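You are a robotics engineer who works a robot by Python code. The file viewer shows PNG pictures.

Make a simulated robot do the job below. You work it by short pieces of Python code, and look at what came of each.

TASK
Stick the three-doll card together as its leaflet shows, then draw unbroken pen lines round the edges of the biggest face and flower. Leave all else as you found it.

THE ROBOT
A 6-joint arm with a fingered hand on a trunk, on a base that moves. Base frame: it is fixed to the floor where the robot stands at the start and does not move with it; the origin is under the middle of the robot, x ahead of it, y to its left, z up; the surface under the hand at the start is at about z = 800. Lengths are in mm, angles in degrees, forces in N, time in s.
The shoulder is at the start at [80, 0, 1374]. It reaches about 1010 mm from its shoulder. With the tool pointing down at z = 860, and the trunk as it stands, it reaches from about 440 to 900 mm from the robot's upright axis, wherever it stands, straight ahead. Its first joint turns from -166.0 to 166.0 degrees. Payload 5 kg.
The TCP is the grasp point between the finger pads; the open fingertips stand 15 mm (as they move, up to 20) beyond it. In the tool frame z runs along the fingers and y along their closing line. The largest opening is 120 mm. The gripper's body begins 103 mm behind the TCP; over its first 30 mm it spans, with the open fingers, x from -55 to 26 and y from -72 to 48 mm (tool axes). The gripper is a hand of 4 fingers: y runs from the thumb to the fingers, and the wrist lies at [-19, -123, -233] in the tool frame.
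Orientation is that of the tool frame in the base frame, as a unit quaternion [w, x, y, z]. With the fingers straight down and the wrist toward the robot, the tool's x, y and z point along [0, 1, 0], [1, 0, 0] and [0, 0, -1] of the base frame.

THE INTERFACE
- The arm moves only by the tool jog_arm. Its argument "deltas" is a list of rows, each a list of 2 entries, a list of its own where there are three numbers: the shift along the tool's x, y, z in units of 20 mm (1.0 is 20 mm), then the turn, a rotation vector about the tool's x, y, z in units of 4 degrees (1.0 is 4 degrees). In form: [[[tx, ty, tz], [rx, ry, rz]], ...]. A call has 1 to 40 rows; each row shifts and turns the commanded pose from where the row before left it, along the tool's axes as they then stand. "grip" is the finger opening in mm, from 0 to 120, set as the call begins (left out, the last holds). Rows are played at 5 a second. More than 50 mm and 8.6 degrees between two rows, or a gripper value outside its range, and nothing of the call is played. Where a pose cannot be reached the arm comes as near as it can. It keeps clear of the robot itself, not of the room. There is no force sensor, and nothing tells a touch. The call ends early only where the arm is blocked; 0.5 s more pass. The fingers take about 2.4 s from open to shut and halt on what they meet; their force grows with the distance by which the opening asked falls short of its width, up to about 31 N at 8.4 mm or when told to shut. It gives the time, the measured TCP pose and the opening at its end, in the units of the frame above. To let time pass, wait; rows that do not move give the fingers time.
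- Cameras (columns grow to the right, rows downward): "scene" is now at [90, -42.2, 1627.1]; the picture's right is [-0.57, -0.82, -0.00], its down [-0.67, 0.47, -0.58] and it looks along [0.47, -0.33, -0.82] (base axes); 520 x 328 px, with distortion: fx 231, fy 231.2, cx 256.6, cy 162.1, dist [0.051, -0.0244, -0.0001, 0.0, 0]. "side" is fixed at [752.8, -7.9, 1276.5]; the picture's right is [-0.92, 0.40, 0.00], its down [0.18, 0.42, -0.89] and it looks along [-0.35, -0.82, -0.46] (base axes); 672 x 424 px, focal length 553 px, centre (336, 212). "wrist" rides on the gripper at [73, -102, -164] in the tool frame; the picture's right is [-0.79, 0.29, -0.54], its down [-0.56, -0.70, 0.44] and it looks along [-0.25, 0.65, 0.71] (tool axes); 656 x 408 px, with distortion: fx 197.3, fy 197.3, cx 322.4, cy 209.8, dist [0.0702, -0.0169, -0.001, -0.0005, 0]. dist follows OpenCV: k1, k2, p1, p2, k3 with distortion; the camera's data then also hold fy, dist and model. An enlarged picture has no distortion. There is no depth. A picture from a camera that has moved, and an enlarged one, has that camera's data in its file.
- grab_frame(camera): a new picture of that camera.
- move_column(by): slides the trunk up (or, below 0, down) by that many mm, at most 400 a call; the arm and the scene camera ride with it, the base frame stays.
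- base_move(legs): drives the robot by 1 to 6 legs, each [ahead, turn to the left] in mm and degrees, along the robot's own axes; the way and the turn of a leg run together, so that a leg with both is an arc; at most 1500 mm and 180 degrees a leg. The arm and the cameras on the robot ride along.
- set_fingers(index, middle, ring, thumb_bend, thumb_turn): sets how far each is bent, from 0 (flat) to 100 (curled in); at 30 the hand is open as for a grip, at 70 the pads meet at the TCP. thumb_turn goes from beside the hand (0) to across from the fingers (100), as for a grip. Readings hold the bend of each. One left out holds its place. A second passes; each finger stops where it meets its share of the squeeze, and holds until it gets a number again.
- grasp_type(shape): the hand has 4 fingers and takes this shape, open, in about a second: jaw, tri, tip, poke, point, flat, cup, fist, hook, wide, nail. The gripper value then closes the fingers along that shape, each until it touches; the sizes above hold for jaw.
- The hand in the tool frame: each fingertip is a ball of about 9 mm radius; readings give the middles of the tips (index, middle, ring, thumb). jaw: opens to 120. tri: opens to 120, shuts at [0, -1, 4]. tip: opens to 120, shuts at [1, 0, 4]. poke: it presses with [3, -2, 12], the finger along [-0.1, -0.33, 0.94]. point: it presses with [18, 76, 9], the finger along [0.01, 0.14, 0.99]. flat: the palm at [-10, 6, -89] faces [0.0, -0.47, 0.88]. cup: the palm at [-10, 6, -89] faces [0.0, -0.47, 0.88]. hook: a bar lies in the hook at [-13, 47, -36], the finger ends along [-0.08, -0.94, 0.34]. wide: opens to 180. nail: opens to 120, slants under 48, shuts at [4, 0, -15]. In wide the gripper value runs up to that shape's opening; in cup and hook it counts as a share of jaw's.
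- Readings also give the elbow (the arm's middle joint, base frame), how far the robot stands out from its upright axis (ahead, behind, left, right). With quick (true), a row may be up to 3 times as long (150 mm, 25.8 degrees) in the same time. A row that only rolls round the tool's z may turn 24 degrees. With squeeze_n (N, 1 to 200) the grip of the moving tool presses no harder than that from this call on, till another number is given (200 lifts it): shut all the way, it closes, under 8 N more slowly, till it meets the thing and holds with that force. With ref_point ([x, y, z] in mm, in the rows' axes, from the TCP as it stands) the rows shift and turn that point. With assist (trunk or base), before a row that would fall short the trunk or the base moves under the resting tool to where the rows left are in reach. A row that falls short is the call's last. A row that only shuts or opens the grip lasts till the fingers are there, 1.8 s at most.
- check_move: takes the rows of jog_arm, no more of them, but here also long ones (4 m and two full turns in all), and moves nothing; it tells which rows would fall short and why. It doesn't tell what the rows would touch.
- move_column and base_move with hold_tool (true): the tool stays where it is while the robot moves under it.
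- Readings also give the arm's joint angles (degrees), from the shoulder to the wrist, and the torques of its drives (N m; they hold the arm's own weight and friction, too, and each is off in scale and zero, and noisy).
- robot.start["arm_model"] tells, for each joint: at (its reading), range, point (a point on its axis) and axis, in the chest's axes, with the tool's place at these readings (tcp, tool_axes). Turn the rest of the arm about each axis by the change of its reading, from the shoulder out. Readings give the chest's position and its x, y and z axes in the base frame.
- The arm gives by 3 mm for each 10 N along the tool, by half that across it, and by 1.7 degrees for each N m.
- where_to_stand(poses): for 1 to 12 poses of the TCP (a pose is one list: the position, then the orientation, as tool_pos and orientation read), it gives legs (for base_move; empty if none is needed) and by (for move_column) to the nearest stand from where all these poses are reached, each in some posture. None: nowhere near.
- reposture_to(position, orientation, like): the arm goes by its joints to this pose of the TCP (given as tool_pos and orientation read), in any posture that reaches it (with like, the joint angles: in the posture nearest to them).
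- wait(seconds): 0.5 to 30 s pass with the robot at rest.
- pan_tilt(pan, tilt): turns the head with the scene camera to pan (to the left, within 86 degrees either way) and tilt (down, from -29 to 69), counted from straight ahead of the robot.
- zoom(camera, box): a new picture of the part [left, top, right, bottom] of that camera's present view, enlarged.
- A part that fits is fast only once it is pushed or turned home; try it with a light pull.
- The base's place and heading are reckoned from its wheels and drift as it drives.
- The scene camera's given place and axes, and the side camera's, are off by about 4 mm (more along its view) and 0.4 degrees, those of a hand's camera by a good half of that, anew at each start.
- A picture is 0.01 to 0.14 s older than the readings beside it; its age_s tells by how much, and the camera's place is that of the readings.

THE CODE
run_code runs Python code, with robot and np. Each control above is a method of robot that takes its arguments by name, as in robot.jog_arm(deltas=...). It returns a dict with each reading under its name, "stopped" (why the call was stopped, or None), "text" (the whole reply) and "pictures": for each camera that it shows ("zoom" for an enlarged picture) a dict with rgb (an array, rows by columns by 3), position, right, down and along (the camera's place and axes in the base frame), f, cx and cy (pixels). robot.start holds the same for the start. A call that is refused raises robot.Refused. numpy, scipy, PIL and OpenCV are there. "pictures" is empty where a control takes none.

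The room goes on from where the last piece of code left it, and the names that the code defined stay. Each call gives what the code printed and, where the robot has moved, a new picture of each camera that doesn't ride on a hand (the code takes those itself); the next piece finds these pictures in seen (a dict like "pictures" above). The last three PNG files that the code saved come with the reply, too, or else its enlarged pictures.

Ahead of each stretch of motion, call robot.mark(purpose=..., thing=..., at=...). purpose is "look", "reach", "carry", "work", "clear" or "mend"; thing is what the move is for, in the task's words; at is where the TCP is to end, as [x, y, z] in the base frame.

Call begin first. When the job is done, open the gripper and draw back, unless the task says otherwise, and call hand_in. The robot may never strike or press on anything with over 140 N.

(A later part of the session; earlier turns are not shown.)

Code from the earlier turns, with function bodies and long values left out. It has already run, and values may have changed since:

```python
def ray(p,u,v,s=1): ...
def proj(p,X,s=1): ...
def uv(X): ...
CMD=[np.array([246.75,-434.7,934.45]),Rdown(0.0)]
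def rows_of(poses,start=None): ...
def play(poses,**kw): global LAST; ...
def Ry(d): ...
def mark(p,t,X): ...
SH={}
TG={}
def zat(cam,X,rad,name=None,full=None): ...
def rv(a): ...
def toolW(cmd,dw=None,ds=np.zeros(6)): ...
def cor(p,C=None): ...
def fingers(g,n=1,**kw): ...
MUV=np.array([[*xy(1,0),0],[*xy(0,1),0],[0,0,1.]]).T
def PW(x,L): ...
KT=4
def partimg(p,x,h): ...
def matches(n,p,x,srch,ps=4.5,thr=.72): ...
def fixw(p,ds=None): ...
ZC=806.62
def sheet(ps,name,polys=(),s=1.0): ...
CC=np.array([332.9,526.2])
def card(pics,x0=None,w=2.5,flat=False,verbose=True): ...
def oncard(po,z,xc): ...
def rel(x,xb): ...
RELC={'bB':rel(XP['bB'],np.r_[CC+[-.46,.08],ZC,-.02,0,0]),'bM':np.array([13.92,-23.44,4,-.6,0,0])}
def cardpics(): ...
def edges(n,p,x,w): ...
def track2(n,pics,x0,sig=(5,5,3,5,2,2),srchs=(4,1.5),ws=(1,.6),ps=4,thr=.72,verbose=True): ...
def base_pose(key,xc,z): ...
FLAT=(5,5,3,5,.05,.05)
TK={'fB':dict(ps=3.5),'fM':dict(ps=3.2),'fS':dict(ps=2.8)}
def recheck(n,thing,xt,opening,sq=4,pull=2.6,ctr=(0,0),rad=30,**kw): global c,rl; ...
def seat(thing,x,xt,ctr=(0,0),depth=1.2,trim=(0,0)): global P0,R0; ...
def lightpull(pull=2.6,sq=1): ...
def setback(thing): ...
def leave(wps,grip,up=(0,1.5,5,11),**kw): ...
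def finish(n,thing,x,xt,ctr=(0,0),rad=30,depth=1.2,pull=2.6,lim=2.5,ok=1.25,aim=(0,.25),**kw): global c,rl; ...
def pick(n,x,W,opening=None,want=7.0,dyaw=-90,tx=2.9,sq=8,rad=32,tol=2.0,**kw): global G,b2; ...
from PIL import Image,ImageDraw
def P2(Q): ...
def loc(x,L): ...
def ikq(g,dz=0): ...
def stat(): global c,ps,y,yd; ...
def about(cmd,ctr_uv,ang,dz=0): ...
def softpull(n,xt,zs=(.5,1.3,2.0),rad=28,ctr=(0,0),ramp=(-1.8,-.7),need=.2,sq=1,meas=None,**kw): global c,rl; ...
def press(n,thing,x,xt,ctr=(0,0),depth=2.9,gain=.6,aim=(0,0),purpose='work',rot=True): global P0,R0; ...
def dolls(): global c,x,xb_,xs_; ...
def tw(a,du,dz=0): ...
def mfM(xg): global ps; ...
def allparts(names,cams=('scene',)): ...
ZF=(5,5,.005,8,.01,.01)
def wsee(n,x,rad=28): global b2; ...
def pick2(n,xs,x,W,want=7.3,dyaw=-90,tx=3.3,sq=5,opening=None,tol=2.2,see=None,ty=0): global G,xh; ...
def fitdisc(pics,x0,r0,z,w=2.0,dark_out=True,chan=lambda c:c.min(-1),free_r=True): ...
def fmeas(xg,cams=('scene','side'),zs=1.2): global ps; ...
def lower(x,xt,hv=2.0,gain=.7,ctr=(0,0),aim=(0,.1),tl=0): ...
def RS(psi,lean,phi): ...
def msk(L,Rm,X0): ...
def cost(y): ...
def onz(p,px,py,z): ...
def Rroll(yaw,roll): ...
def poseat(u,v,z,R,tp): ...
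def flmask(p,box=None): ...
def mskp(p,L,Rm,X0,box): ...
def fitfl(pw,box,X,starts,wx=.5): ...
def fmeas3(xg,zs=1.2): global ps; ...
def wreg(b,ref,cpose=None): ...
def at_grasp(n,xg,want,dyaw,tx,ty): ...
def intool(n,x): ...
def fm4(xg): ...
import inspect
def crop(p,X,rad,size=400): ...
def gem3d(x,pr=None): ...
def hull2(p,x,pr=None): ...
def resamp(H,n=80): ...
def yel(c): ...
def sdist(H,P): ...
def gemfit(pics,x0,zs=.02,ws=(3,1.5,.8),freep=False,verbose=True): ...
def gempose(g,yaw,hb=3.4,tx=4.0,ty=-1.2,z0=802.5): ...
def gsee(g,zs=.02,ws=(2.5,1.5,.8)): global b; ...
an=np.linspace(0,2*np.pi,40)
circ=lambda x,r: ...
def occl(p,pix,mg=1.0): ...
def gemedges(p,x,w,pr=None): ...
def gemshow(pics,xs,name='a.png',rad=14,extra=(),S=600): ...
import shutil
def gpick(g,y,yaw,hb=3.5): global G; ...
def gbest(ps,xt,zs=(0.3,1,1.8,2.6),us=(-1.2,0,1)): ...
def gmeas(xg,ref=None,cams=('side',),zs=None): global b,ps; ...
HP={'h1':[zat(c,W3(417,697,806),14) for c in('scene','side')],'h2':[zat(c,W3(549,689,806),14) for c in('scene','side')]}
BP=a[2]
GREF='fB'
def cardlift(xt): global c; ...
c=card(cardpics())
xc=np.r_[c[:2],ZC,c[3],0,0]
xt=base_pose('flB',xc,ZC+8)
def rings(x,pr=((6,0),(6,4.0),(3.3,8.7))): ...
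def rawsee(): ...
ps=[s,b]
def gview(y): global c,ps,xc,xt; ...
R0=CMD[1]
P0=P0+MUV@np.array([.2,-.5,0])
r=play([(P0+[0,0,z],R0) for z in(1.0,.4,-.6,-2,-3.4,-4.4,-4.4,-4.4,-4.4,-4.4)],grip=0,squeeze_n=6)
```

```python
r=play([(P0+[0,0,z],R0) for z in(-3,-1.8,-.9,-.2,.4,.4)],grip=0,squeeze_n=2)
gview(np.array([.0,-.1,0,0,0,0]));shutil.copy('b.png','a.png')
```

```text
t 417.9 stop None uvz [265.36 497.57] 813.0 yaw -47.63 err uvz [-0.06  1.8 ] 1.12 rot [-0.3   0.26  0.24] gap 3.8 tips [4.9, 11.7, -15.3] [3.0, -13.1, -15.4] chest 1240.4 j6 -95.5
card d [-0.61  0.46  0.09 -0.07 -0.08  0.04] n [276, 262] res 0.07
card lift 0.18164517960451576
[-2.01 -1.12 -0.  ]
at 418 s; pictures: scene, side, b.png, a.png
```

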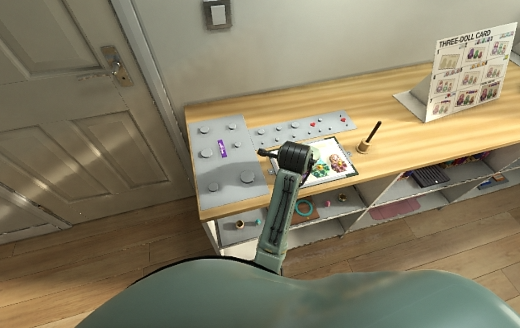

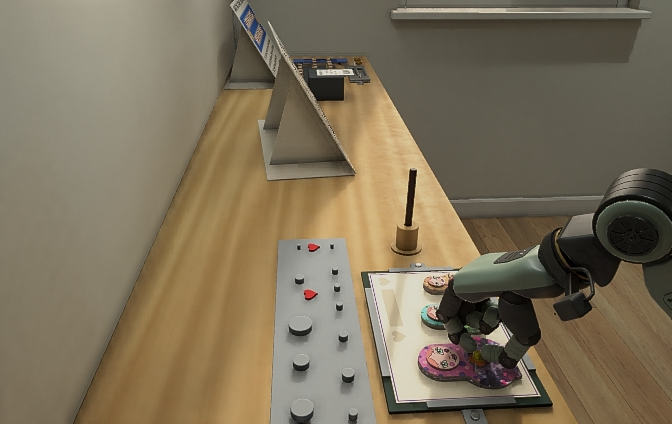

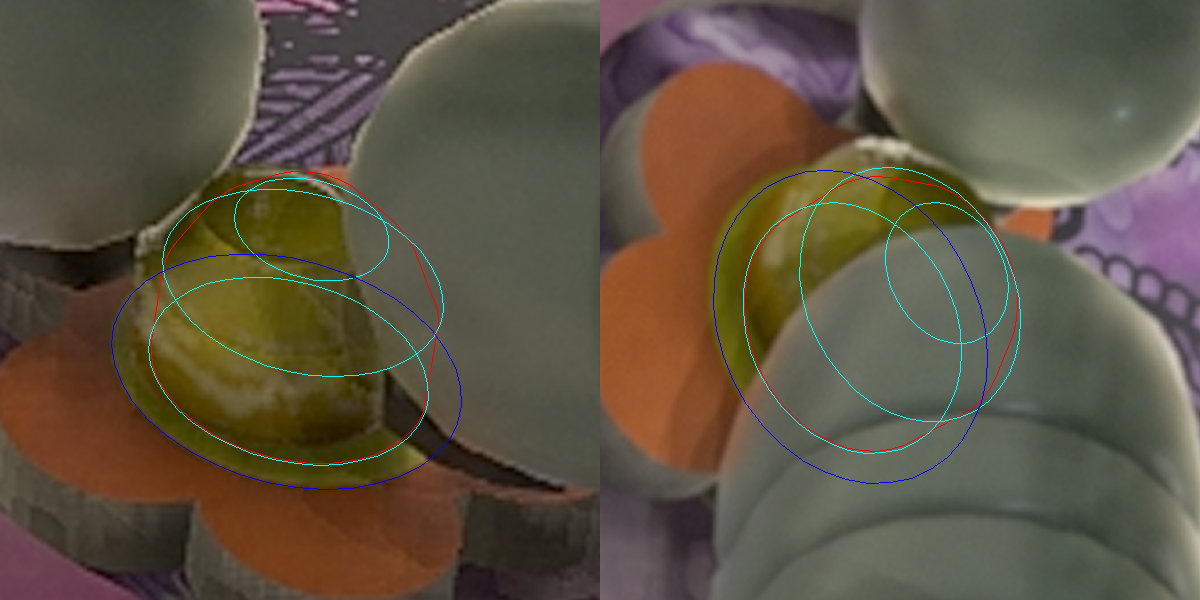

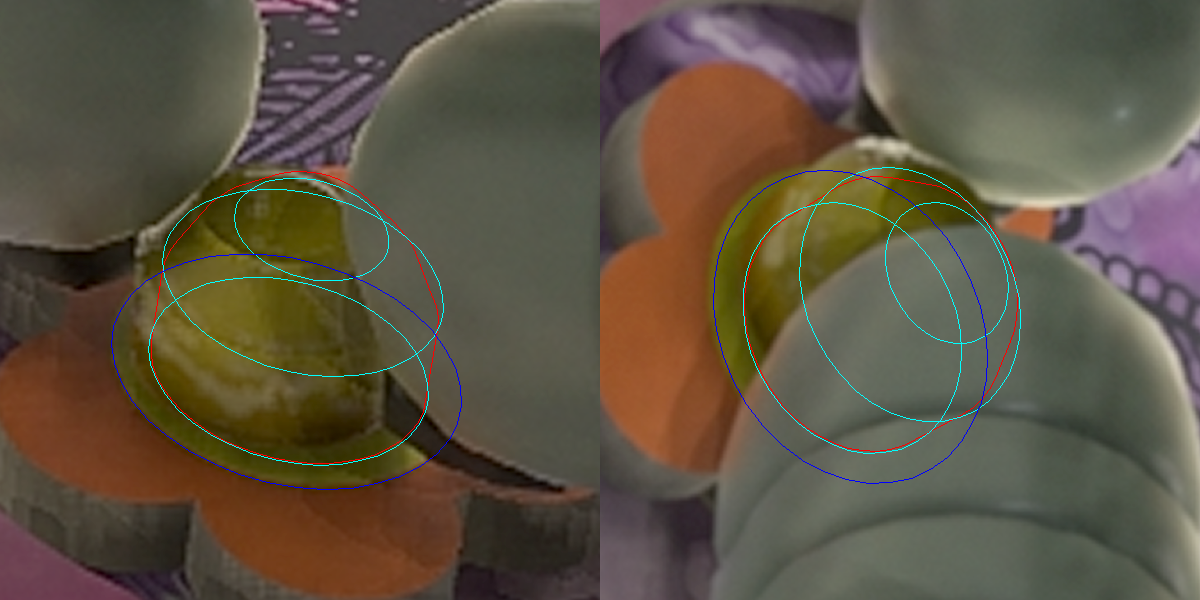

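```python
mark('mend','gem',P0)
r=play([(P0+[0,0,z],R0) for z in(-.2,-1.2,-2.6,-3.8,-3.8,-3.8,-3.8)],grip=0,squeeze_n=5);print(r['joint torques'])
sh=MUV@np.array([.1,-.3,0])
r=play([(P0+sh*k+[0,0,z],R0) for z,k in((-2.8,.4),(-1.9,.8),(-1.6,1))],grip=0,squeeze_n=2)
r=play([(P0+sh+[0,0,z],R0) for z in(-1.6,-1.6)],grip=9,squeeze_n=2)
r=play([(P0+sh+[0,0,z],R0) for z in(-.9,-.3)])
gview(np.array([.0,.1,0,0,0,0]))
```

```text
t 419.4 stop None uvz [265.61 497.45] 811.6 yaw -47.63 err uvz [0.19 1.67] 3.92 rot [-0.25  0.03  0.24] gap 5.1 tips [5.3, 11.2, -14.7] [2.3, -12.9, -16.3] chest 1240.5 j6 -95.0
[-0.11, 16.62, -0.39, 7.67, 0.04, 0.47, -0.07]
t 420.5 stop None uvz [265.36 497.57] 811.9 yaw -47.63 err uvz [-0.16  2.1 ] 2.02 rot [-0.14  0.06  0.24] gap 4.1 tips [5.2, 11.5, -14.4] [3.0, -13.7, -16.1] chest 1240.4 j6 -95.2
t 421.8 stop None uvz [265.23 497.63] 809.4 yaw -47.52 err uvz [-0.29  2.16] -0.48 rot [-0.27  0.15  0.36] gap 9.0 tips [4.7, 13.9, -14.2] [2.5, -14.9, -16.4] chest 1239.7 j6 -95.1
t 422.6 stop None uvz [265.9  497.23] 811.5 yaw -47.52 err uvz [0.38 1.76] 0.32 rot [-0.27  0.15  0.36] gap 9.0 tips [4.7, 13.9, -14.2] [2.5, -14.9, -16.4] chest 1239.7 j6 -95.4
card d [-0.55  0.43  0.01 -0.07 -0.09  0.04] n [273, 264] res 0.07
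card lift 0.09737027338974258
[-1.65 -0.87 -0.  ]
at 423 s; pictures: scene, side, b.png
```

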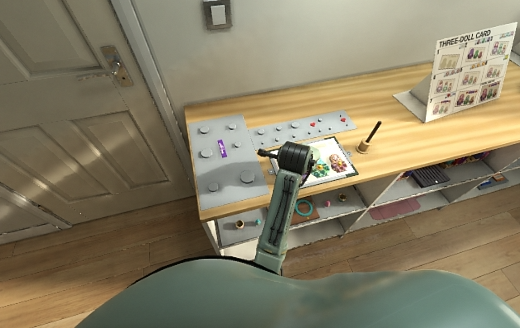

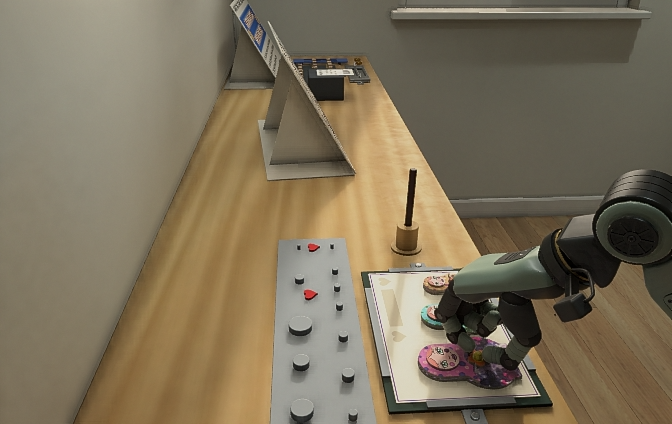

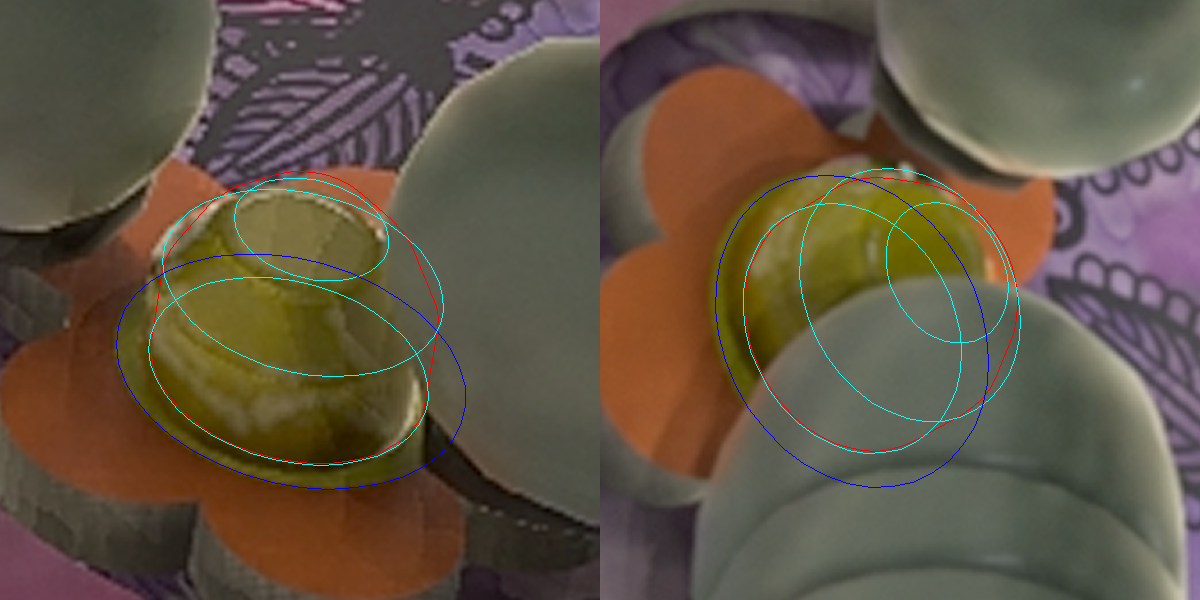

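```python
s=zat('side',PW(xt,(0,0))+[0,0,4],10);b2_=fixw(zat('wrist',PW(xt,(0,0))+[-1,0,4],10))
i1=crop(s,PW(xt,(0,0))+[0,0,3],11,760)[0];i2=crop(b2_,PW(xt+[-1.65,-.87,0,0,0,0],(0,0))+[0,0,3],11,760)[0]
Image.fromarray(np.clip(255*(np.hstack([i1,i2])/200)**.8,0,255).astype(np.uint8)).save('a.png')
```

```text
at 423 s; pictures: a.png
```

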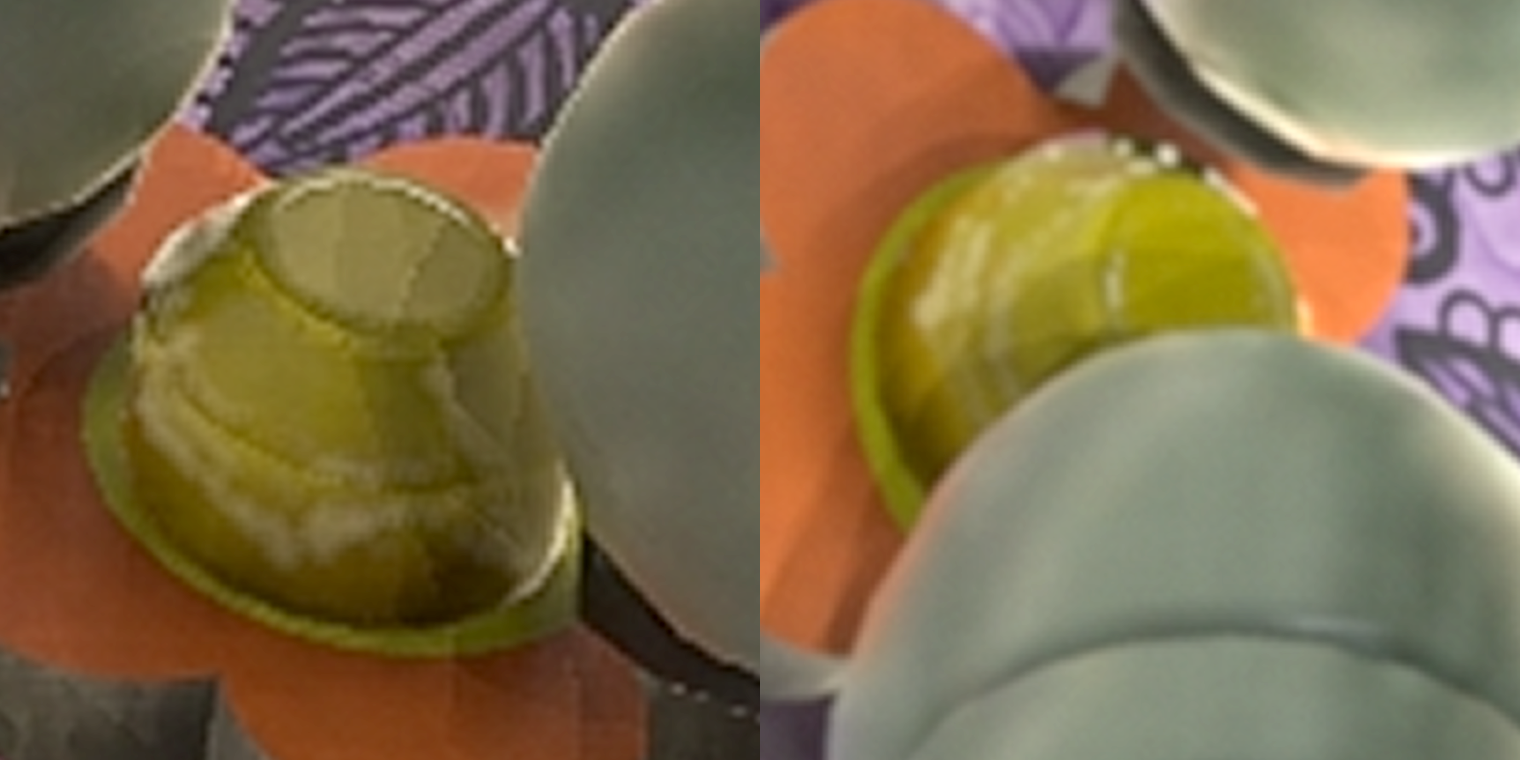

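```python
y=xt+[-.6,.45,0,0,0,0];rawsee()
mark('work','gem',CMD[0])
G=(CMD[0]+CMD[1]@np.array([.5,-.5,0])+[0,0,.1],CMD[1]);r=play([G,G],grip=0,squeeze_n=1)
r=fingers(0,squeeze_n=1)
gview(np.array([-.6,.45,0,0,0,0]));shutil.copy('b.png','a.png')
```

```text
[-0.44 -0.42 -1.79] gem in tool [ 5.22 -1.44 -2.57]
t 423.6 stop None uvz [265.39 497.47] 811.7 yaw -47.52 err uvz [0.58 1.97] 0.42 rot [-0.27  0.15  0.36] gap 5.1 tips [5.6, 10.6, -15.3] [2.1, -13.1, -17.1] chest 1239.7 j6 -95.4
t 423.9 stop None uvz [265.36 497.57] 811.7 yaw -47.52 err uvz [0.55 2.06] 0.42 rot [-0.27  0.15  0.36] gap 5.1 tips [5.6, 10.6, -15.3] [2.1, -13.1, -17.1] chest 1239.7 j6 -95.4
card d [-0.71  0.5   0.1  -0.05 -0.08  0.04] n [272, 263] res 0.08
card lift 0.1877220618218871
[-1.93 -1.23 -0.  ]
at 424 s; pictures: scene, side, b.png, a.png
```

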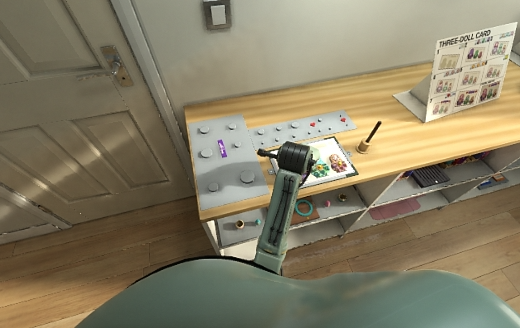

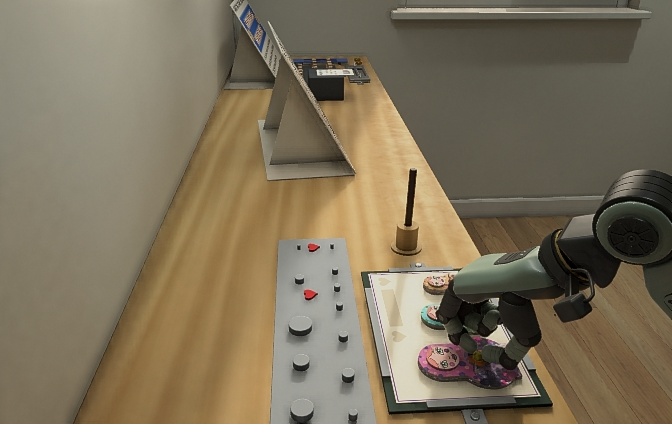

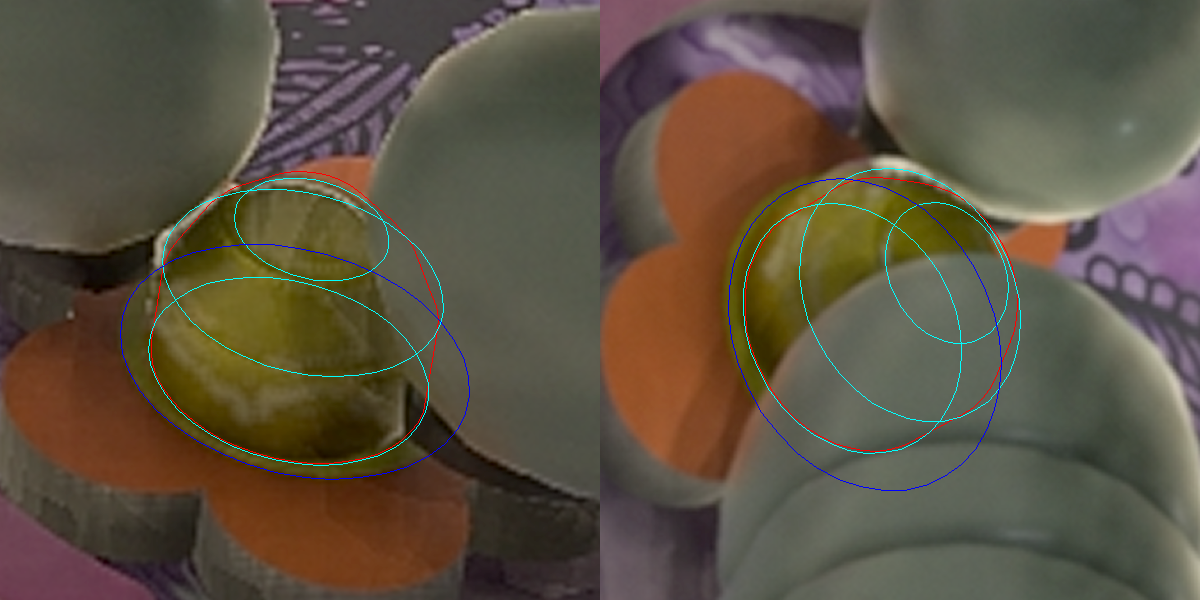

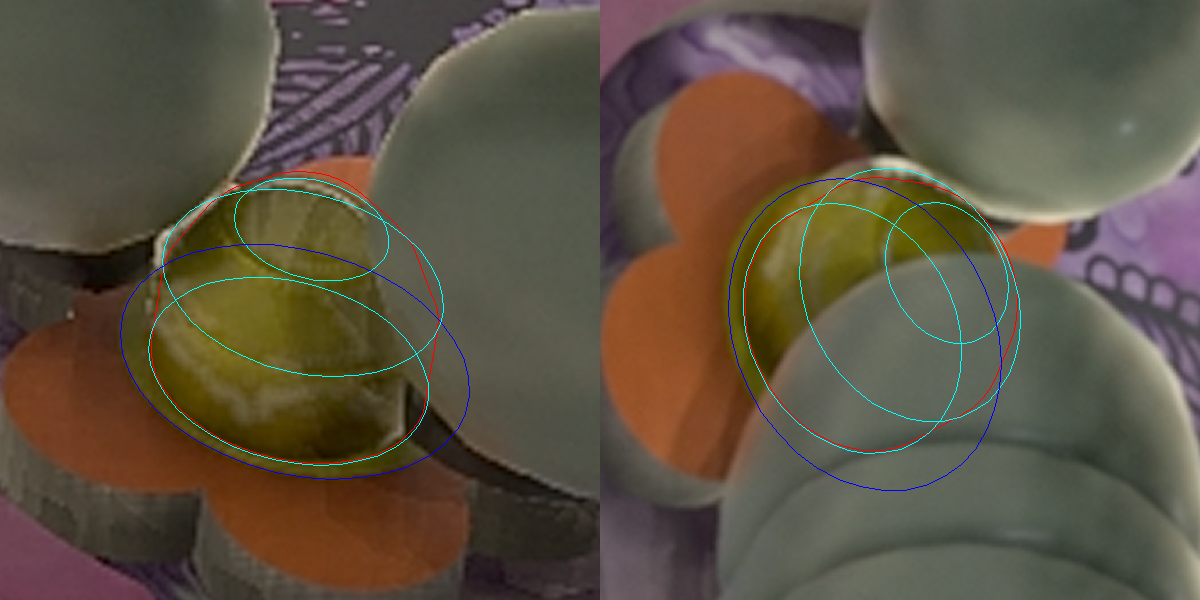

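```python
P1=CMD[0].copy();sh=MUV@np.array([.3,-.3,0])
r=play([(P1+sh*k+[0,0,z],R0) for z,k in((.5,.5),(1.1,1),(1.1,1))],grip=0,squeeze_n=1)
gview(np.array([-.6,.45,0,0,0,0]))
```

```text
t 424.8 stop None uvz [265.31 496.49] 813.3 yaw -47.52 err uvz [0.2  1.29] 0.92 rot [-0.27  0.15  0.36] gap 5.2 tips [5.6, 10.6, -15.3] [2.1, -13.1, -17.1] chest 1239.7 j6 -95.6
card d [-0.63 -0.15  0.04 -0.01 -0.08  0.03] n [272, 262] res 0.07
card lift 0.11269749292898723
[-1.84 -0.81 -0.  ]
at 425 s; pictures: scene, side, b.png
```

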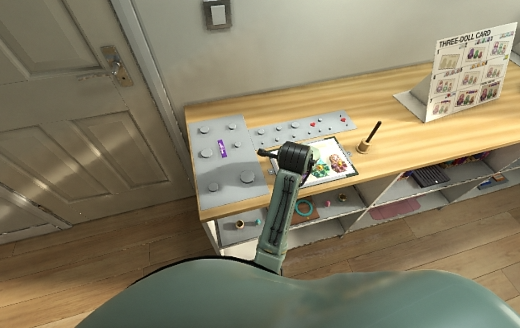

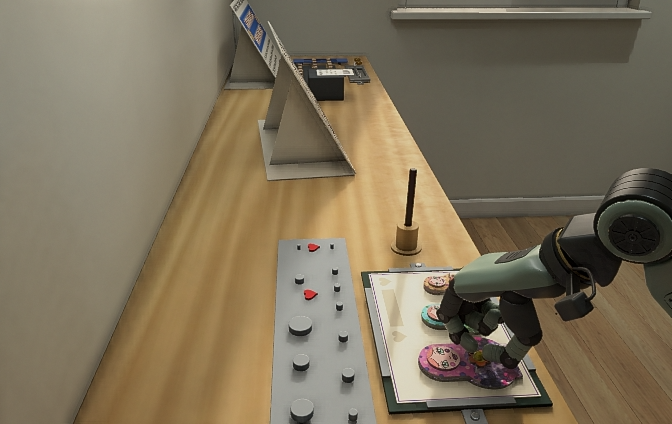

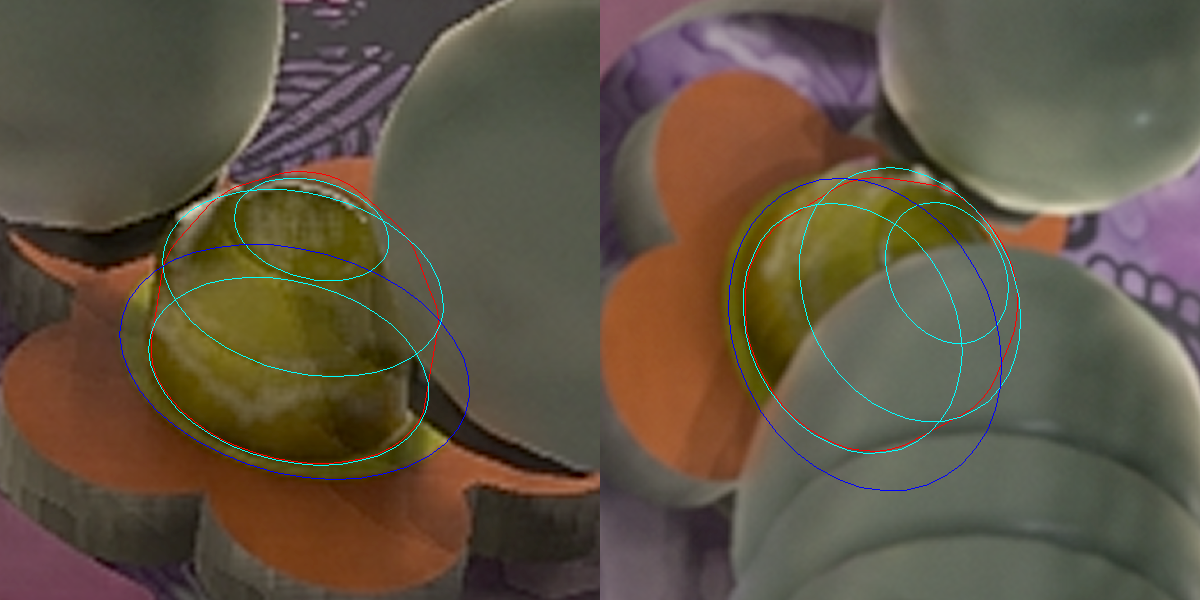

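```python
RELC['gB']=np.r_[RELC['flB'][:2]+[-.6,.45],8,0,0,0]
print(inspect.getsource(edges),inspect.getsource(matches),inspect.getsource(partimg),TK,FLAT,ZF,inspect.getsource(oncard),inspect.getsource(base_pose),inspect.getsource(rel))
print(SH['h1'].shape,SH['h1'].min(0),SH['h1'].max(0),SH['h2'].min(0),SH['h2'].max(0),SH['ban'].min(0),SH['ban'].max(0),TG['h1'],TG['h2'],TG['ban'])
ims=[partimg(p,np.array(x,float),18) for nm,x in(('h1',[417,697,806.6,0,0,0]),('h2',[549,689,806.6,0,0,0])) for p in HP[nm]]
print(ims[0].shape,KT);Image.fromarray(np.hstack(ims).astype(np.uint8)).resize((1600,400),Image.BICUBIC).save('a.png')
```

```text
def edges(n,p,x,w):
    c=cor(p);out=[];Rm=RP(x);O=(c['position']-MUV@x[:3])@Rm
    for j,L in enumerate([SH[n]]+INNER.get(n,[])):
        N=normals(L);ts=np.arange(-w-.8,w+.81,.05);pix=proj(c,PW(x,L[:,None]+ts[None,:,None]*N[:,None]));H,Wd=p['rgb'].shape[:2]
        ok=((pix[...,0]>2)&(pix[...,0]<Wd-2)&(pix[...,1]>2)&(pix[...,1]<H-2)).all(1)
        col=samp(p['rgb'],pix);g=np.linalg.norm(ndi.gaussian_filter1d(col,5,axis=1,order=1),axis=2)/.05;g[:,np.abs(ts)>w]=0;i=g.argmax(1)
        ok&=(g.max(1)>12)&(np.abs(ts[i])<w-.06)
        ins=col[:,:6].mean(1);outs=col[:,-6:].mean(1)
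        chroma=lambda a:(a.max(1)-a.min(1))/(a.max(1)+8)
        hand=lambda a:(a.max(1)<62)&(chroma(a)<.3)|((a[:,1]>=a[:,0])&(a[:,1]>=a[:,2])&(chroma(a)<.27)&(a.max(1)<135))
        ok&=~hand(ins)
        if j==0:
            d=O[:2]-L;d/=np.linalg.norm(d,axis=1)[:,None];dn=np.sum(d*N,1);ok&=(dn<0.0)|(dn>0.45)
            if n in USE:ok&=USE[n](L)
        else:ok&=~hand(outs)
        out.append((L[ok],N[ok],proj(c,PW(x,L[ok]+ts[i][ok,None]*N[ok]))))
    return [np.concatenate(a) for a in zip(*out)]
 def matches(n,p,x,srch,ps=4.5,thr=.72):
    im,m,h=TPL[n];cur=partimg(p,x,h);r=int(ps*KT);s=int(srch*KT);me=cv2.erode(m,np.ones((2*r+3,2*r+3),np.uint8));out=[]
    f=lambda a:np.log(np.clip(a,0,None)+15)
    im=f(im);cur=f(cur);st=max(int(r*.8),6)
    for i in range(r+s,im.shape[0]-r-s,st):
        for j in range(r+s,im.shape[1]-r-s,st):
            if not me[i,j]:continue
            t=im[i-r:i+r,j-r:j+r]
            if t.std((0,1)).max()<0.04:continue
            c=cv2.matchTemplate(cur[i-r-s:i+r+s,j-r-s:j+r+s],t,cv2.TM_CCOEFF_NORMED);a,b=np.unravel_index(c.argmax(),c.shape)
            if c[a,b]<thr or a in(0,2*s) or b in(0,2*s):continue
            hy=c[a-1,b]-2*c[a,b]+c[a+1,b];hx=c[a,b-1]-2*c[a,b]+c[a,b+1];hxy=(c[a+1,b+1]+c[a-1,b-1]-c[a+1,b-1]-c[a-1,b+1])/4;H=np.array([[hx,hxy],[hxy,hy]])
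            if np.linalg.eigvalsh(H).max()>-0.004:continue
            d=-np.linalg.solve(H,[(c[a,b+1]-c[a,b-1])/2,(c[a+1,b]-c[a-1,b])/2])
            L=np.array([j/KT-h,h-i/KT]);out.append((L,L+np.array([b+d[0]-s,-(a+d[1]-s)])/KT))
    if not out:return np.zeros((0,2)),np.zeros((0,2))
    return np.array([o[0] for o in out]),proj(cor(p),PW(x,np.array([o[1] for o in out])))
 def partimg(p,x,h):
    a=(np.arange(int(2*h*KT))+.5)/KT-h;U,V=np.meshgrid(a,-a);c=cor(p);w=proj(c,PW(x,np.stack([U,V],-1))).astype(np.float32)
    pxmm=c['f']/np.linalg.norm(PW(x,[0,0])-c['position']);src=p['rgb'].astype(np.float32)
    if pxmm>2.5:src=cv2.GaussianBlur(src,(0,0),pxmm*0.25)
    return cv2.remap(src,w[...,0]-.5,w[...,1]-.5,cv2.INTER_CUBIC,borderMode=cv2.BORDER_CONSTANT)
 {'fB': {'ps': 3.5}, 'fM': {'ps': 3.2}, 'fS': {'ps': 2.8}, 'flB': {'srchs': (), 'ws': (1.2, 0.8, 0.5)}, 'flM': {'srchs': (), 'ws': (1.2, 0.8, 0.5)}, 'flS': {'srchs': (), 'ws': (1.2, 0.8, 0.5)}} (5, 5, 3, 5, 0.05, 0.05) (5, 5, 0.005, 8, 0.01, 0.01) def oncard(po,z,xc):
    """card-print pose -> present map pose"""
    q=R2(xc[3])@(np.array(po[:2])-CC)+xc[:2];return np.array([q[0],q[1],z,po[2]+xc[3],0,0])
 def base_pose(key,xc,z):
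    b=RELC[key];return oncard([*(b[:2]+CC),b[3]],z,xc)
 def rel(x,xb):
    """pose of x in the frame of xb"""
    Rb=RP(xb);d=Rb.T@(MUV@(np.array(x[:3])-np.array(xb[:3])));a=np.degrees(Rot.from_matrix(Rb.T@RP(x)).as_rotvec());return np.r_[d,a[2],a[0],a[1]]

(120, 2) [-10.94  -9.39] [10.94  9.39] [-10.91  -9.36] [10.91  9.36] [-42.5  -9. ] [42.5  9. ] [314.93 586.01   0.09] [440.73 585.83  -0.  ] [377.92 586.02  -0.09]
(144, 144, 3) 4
at 425 s; pictures: a.png
```

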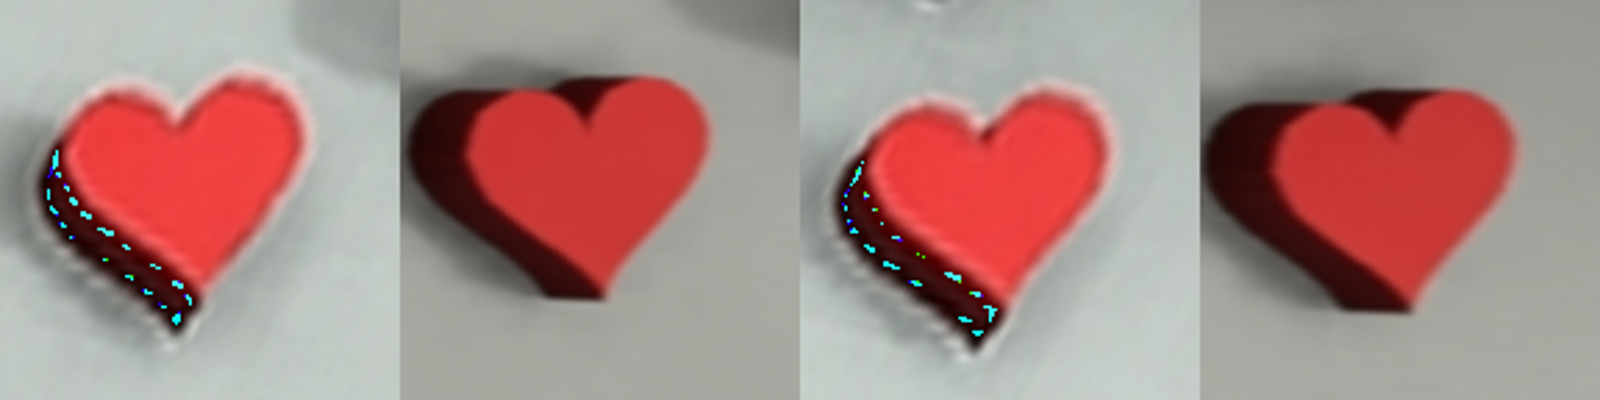

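```python
SRC=globals().get('SRC',{})
XS={}
for nm,x0 in(('h1',[416.4,698.2,806.6,6,0,0]),('h2',[549,688,806.6,6,0,0])):
    TK[nm]={'srchs':(),'ws':(1.2,.8,.5)}
    x=track2(nm,HP[nm],np.array(x0,float),sig=FLAT,srchs=(),ws=(2,1.5,1,.6));XS[nm]=x
TK['ban']={'srchs':(),'ws':(1.2,.8,.5)}
k=520/660
cs=np.array([onz(BP,px*k,(py-416)*k,806.6) for px,py in((48,594),(81,587),(118,714),(84,722))]);print(cs,cs.mean(0))
x=track2('ban',[BP],np.r_[cs.mean(0),806.6,-88,0,0],sig=ZF,srchs=(),ws=(3,2,1,.6));XS['ban']=x
ims=[]
for nm in('h1','h2'):
    for p in HP[nm]:
        im,cc_,k=crop(p,PW(XS[nm],(0,0)),18,400);im=Image.fromarray(im);q=(proj(cor(p),PW(XS[nm],np.r_[SH[nm],SH[nm][:1]]))-cc_+k)*200/k;ImageDraw.Draw(im).line([tuple(t) for t in q],fill='cyan');ims.append(np.array(im))
Image.fromarray(np.hstack(ims)).save('a.png')
sheet([BP],'b.png',[(PW(XS['ban'],SH['ban']),'yellow')],1.5)
S=SH['h1']
for ang in(0,-30,-35,-40,-45,-50,-55,-60,-90):
    d=np.array([-np.sin(np.radians(ang)),np.cos(np.radians(ang))]);e=np.array([-d[1],d[0]]);t=S@d;print(ang,'width',(t.max()-t.min()).round(2),'far contact',S[t.argmax()].round(1),(S[t.argmax()]@e).round(1),'near',S[t.argmin()].round(1),(S[t.argmin()]@e).round(1))
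print(S[::4].round(1).tolist())
```

```text
h1 pose [416.08 698.15 806.67   6.57   0.     0.01] n [] [91, 108] med res 0.1
h2 pose [548.37 688.88 806.82   6.33   0.     0.01] n [] [99, 109] med res 0.12
[[ 23.05 716.64]
 [ 40.19 716.84]
 [ 42.47 631.41]
 [ 25.65 631.01]] [ 32.84 673.97]
ban pose [ 32.53 673.26 806.6  -87.82   2.53  -0.  ] n [] [118] med res 0.07
0 width 18.78 far contact [-5.6  9.4] 5.6 near [ 0.1 -9.4] -0.1
-30 width 19.63 far contact [8.2 8.5] -2.9 near [-0.4 -9.2] -4.2
-35 width 19.47 far contact [8.7 8.2] -2.4 near [-0.4 -9.2] -4.9
-40 width 19.22 far contact [9.1 7.9] -1.9 near [-0.4 -9.2] -5.6
-45 width 18.91 far contact [9.1 7.9] -0.9 near [-6.6 -3.1] 2.5
-50 width 19.3 far contact [9.5 7.5] -0.4 near [-9.1 -0.3] 5.7
-55 width 19.84 far contact [10.2  6.6] -0.4 near [-9.8  0.6] 6.1
-60 width 20.35 far contact [10.4  6.2] 0.1 near [-9.8  0.6] 5.4
-90 width 21.88 far contact [10.9  4.1] 4.1 near [-10.9   4.2] 4.2
[[-6.1, 9.3], [-8.1, 8.5], [-9.8, 7.1], [-10.7, 5.2], [-10.6, 3.1], [-10.1, 1.0], [-8.8, -0.7], [-7.3, -2.3], [-5.7, -3.8], [-4.1, -5.2], [-2.5, -6.7], [-1.2, -8.4], [0.6, -9.2], [2.0, -7.6], [3.4, -5.9], [5.1, -4.5], [6.7, -3.1], [8.2, -1.6], [9.6, 0.1], [10.7, 2.0], [10.9, 4.1], [10.4, 6.2], [9.1, 7.9], [7.2, 8.9], [5.1, 9.3], [3.0, 8.7], [1.3, 7.4], [-0.4, 6.7], [-2.0, 8.2], [-4.0, 9.1]]
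at 425 s; pictures: a.png, b.png
```

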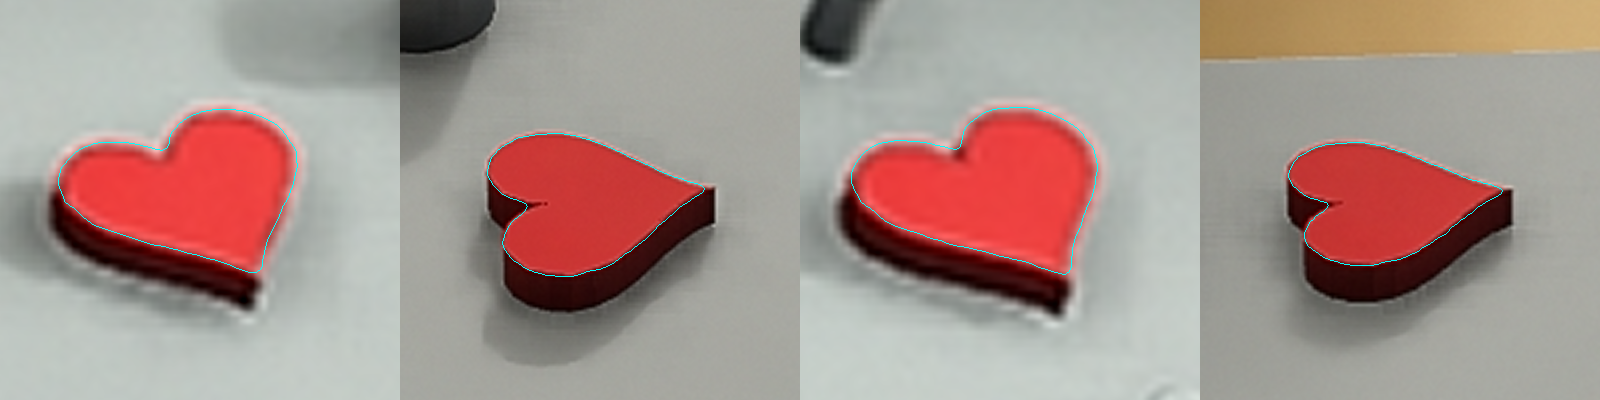

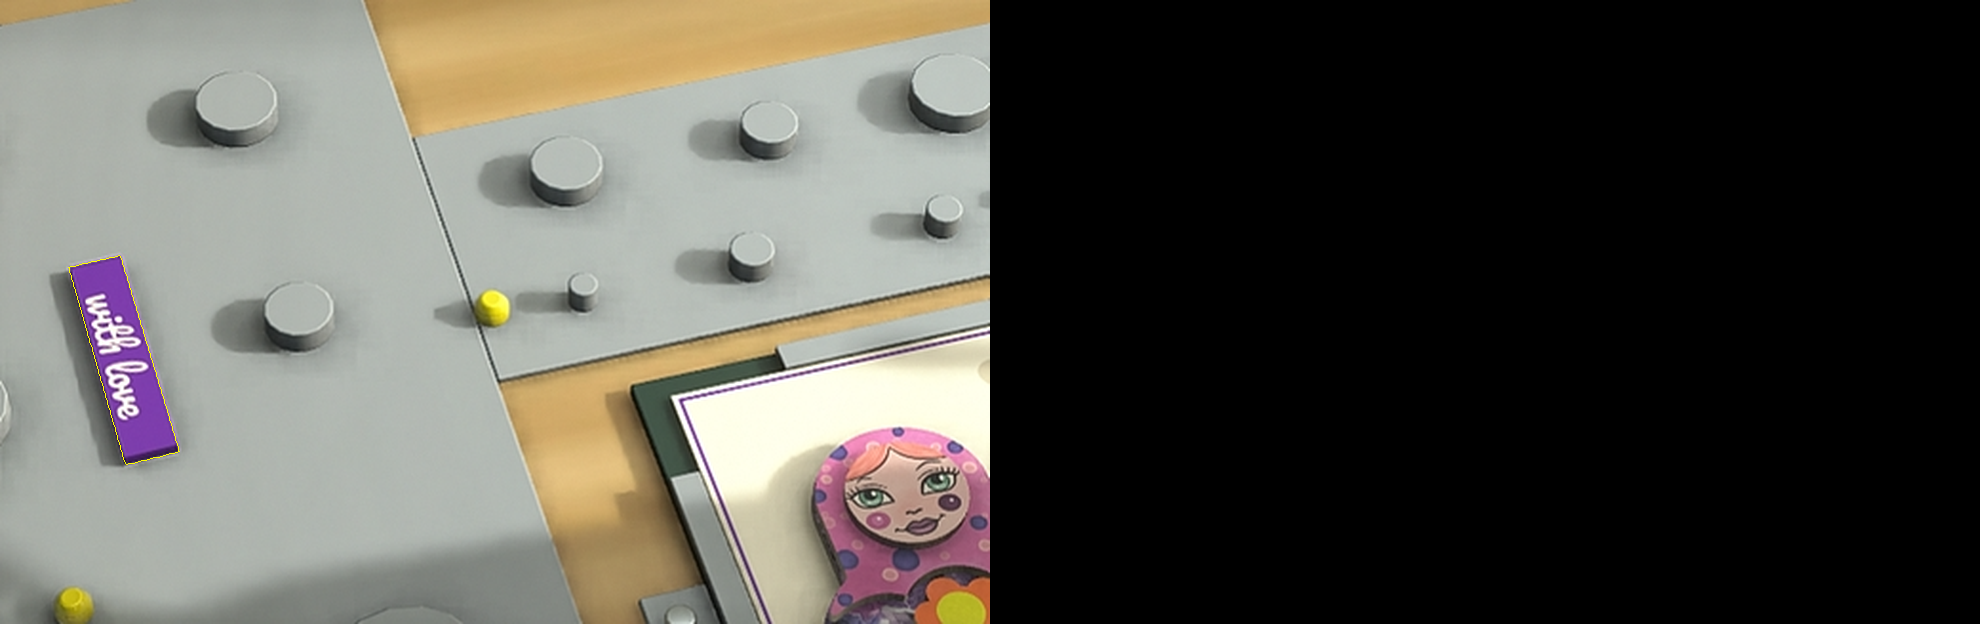

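```python
T=toolW(CMD);K0=T[0]+T[1]@np.array([3,-35,-20])
s=zat('side',K0,32);bw=fixw(zat('wrist',K0,32),np.r_[MUV@np.array([.44,.42,1.5]),0,0,0])
sheet([s,bw],'a.png',[],1.25)
for nm,z in(('scB',8),('scM',8),('scS',8),('fB',12),('fM',12),('fS',12)):
    P=np.array([uv(q) for q in PW(base_pose(nm,xc,ZC+z),SH[nm])]);top=P[P[:,1]>P[:,1].max()-(36 if nm=='scB' else 28 if nm=='scM' else 22 if nm=='scS' else 50)];print(nm,'top v',P[:,1].max().round(1),'head u',top[:,0].min().round(1),top[:,0].max().round(1))
print(CC)
```

```text
scB top v 571.9 head u 231.1 288.6
scM top v 550.8 head u 323.4 370.0
scS top v 531.5 head u 401.8 439.2
fB top v 563.0 head u 239.6 278.8
fM top v 543.4 head u 330.4 362.1
fS top v 525.9 head u 408.0 433.4
[332.9 526.2]
at 425 s; pictures: a.png
```

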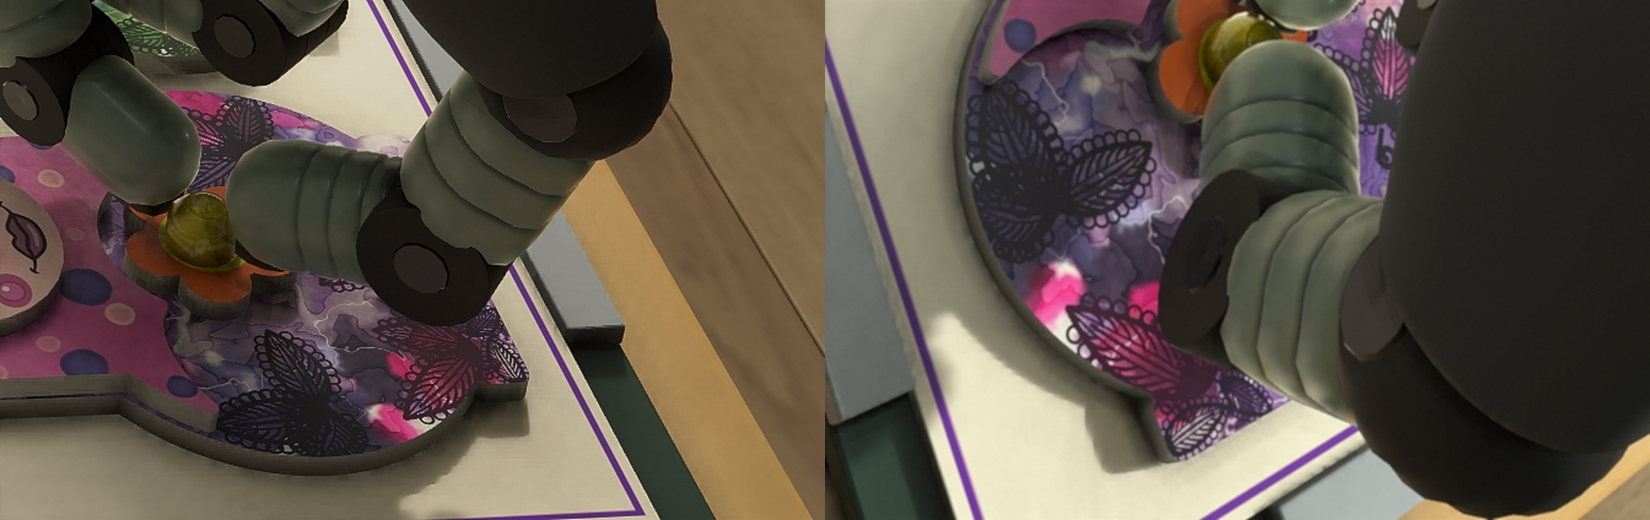

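```python
def tri2(ps,pix):
    A=np.zeros((3,3));B=np.zeros(3);L=[]
    for p,(x_,y_) in zip(ps,pix):
        o,d=ray(cor(p),x_,y_);d=d/np.linalg.norm(d);M=np.eye(3)-np.outer(d,d);A+=M;B+=M@o;L.append((o,d))
    X=np.linalg.solve(A,B);return X,[np.linalg.norm(np.cross(X-o,d)).round(2) for o,d in L]
ks=672/825;kw=656/825
X,e=tri2([s,bw],[(421*ks,268*ks),((1206-825)*kw,251*kw)]);Tw=T[0]+MUV@np.array([.44,.42,1.5]);kc=T[1].T@(X-Tw);print(kc,e)
def disc(c,ax,r):
    ax=np.array(ax,float)/np.linalg.norm(ax);e1=np.cross(ax,[0,0,1]);e1/=np.linalg.norm(e1);e2=np.cross(ax,e1);return (np.array(c)+r*np.outer(np.cos(an),e1)+r*np.outer(np.sin(an),e2))@T[1].T+Tw
ax=np.array([1,-.12,0.])
sheet([s,bw],'a.png',[(disc(kc-[.5,0,0],ax,11),'cyan'),(disc(kc-ax*22,ax,11),'yellow'),(disc(kc,ax,4.8),'red')],1.25)
```

```text
[ 10.13 -39.9  -24.28] [np.float64(0.07), np.float64(0.07)]
at 425 s; pictures: a.png
```

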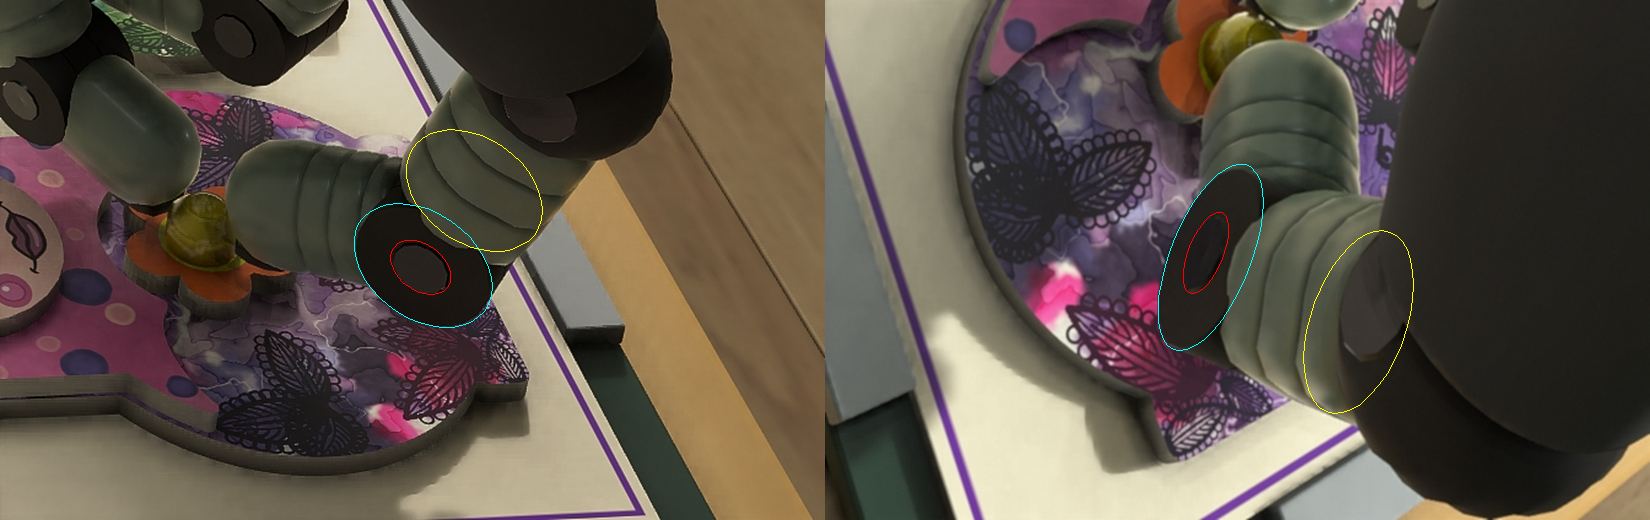

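```python
x=np.array([32.6,674.3,806.6,-87.9,0,0])
x=track2('ban',[BP],x,sig=(5,5,.005,8,.001,.001),srchs=(),ws=(.8,.6));XS['ban']=x
def showpart(nm,p,x,h,name,k=3):
    im=Image.fromarray(np.clip(partimg(p,x,h),0,255).astype(np.uint8));im=im.resize((im.width*k,im.height*k),Image.BICUBIC)
    q=np.c_[(SH[nm][:,0]+h),(h-SH[nm][:,1])]*KT*k;ImageDraw.Draw(im).line([tuple(t) for t in np.r_[q,q[:1]]],fill='yellow');H=im.height;im.crop((0,H//2-22*KT*k,im.width,H//2+22*KT*k)).save(name)
showpart('ban',BP,x,50,'a.png')
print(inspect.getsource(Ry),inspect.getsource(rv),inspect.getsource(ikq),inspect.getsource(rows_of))
```

```text
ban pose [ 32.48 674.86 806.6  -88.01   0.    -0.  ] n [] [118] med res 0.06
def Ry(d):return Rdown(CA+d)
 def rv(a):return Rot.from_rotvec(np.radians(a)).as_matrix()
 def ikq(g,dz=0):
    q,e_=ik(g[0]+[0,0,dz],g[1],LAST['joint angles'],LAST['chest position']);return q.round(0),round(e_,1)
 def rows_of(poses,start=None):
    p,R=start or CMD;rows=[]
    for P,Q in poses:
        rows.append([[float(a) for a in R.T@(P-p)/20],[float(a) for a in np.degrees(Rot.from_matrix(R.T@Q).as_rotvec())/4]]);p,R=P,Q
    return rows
at 425 s; pictures: a.png
```

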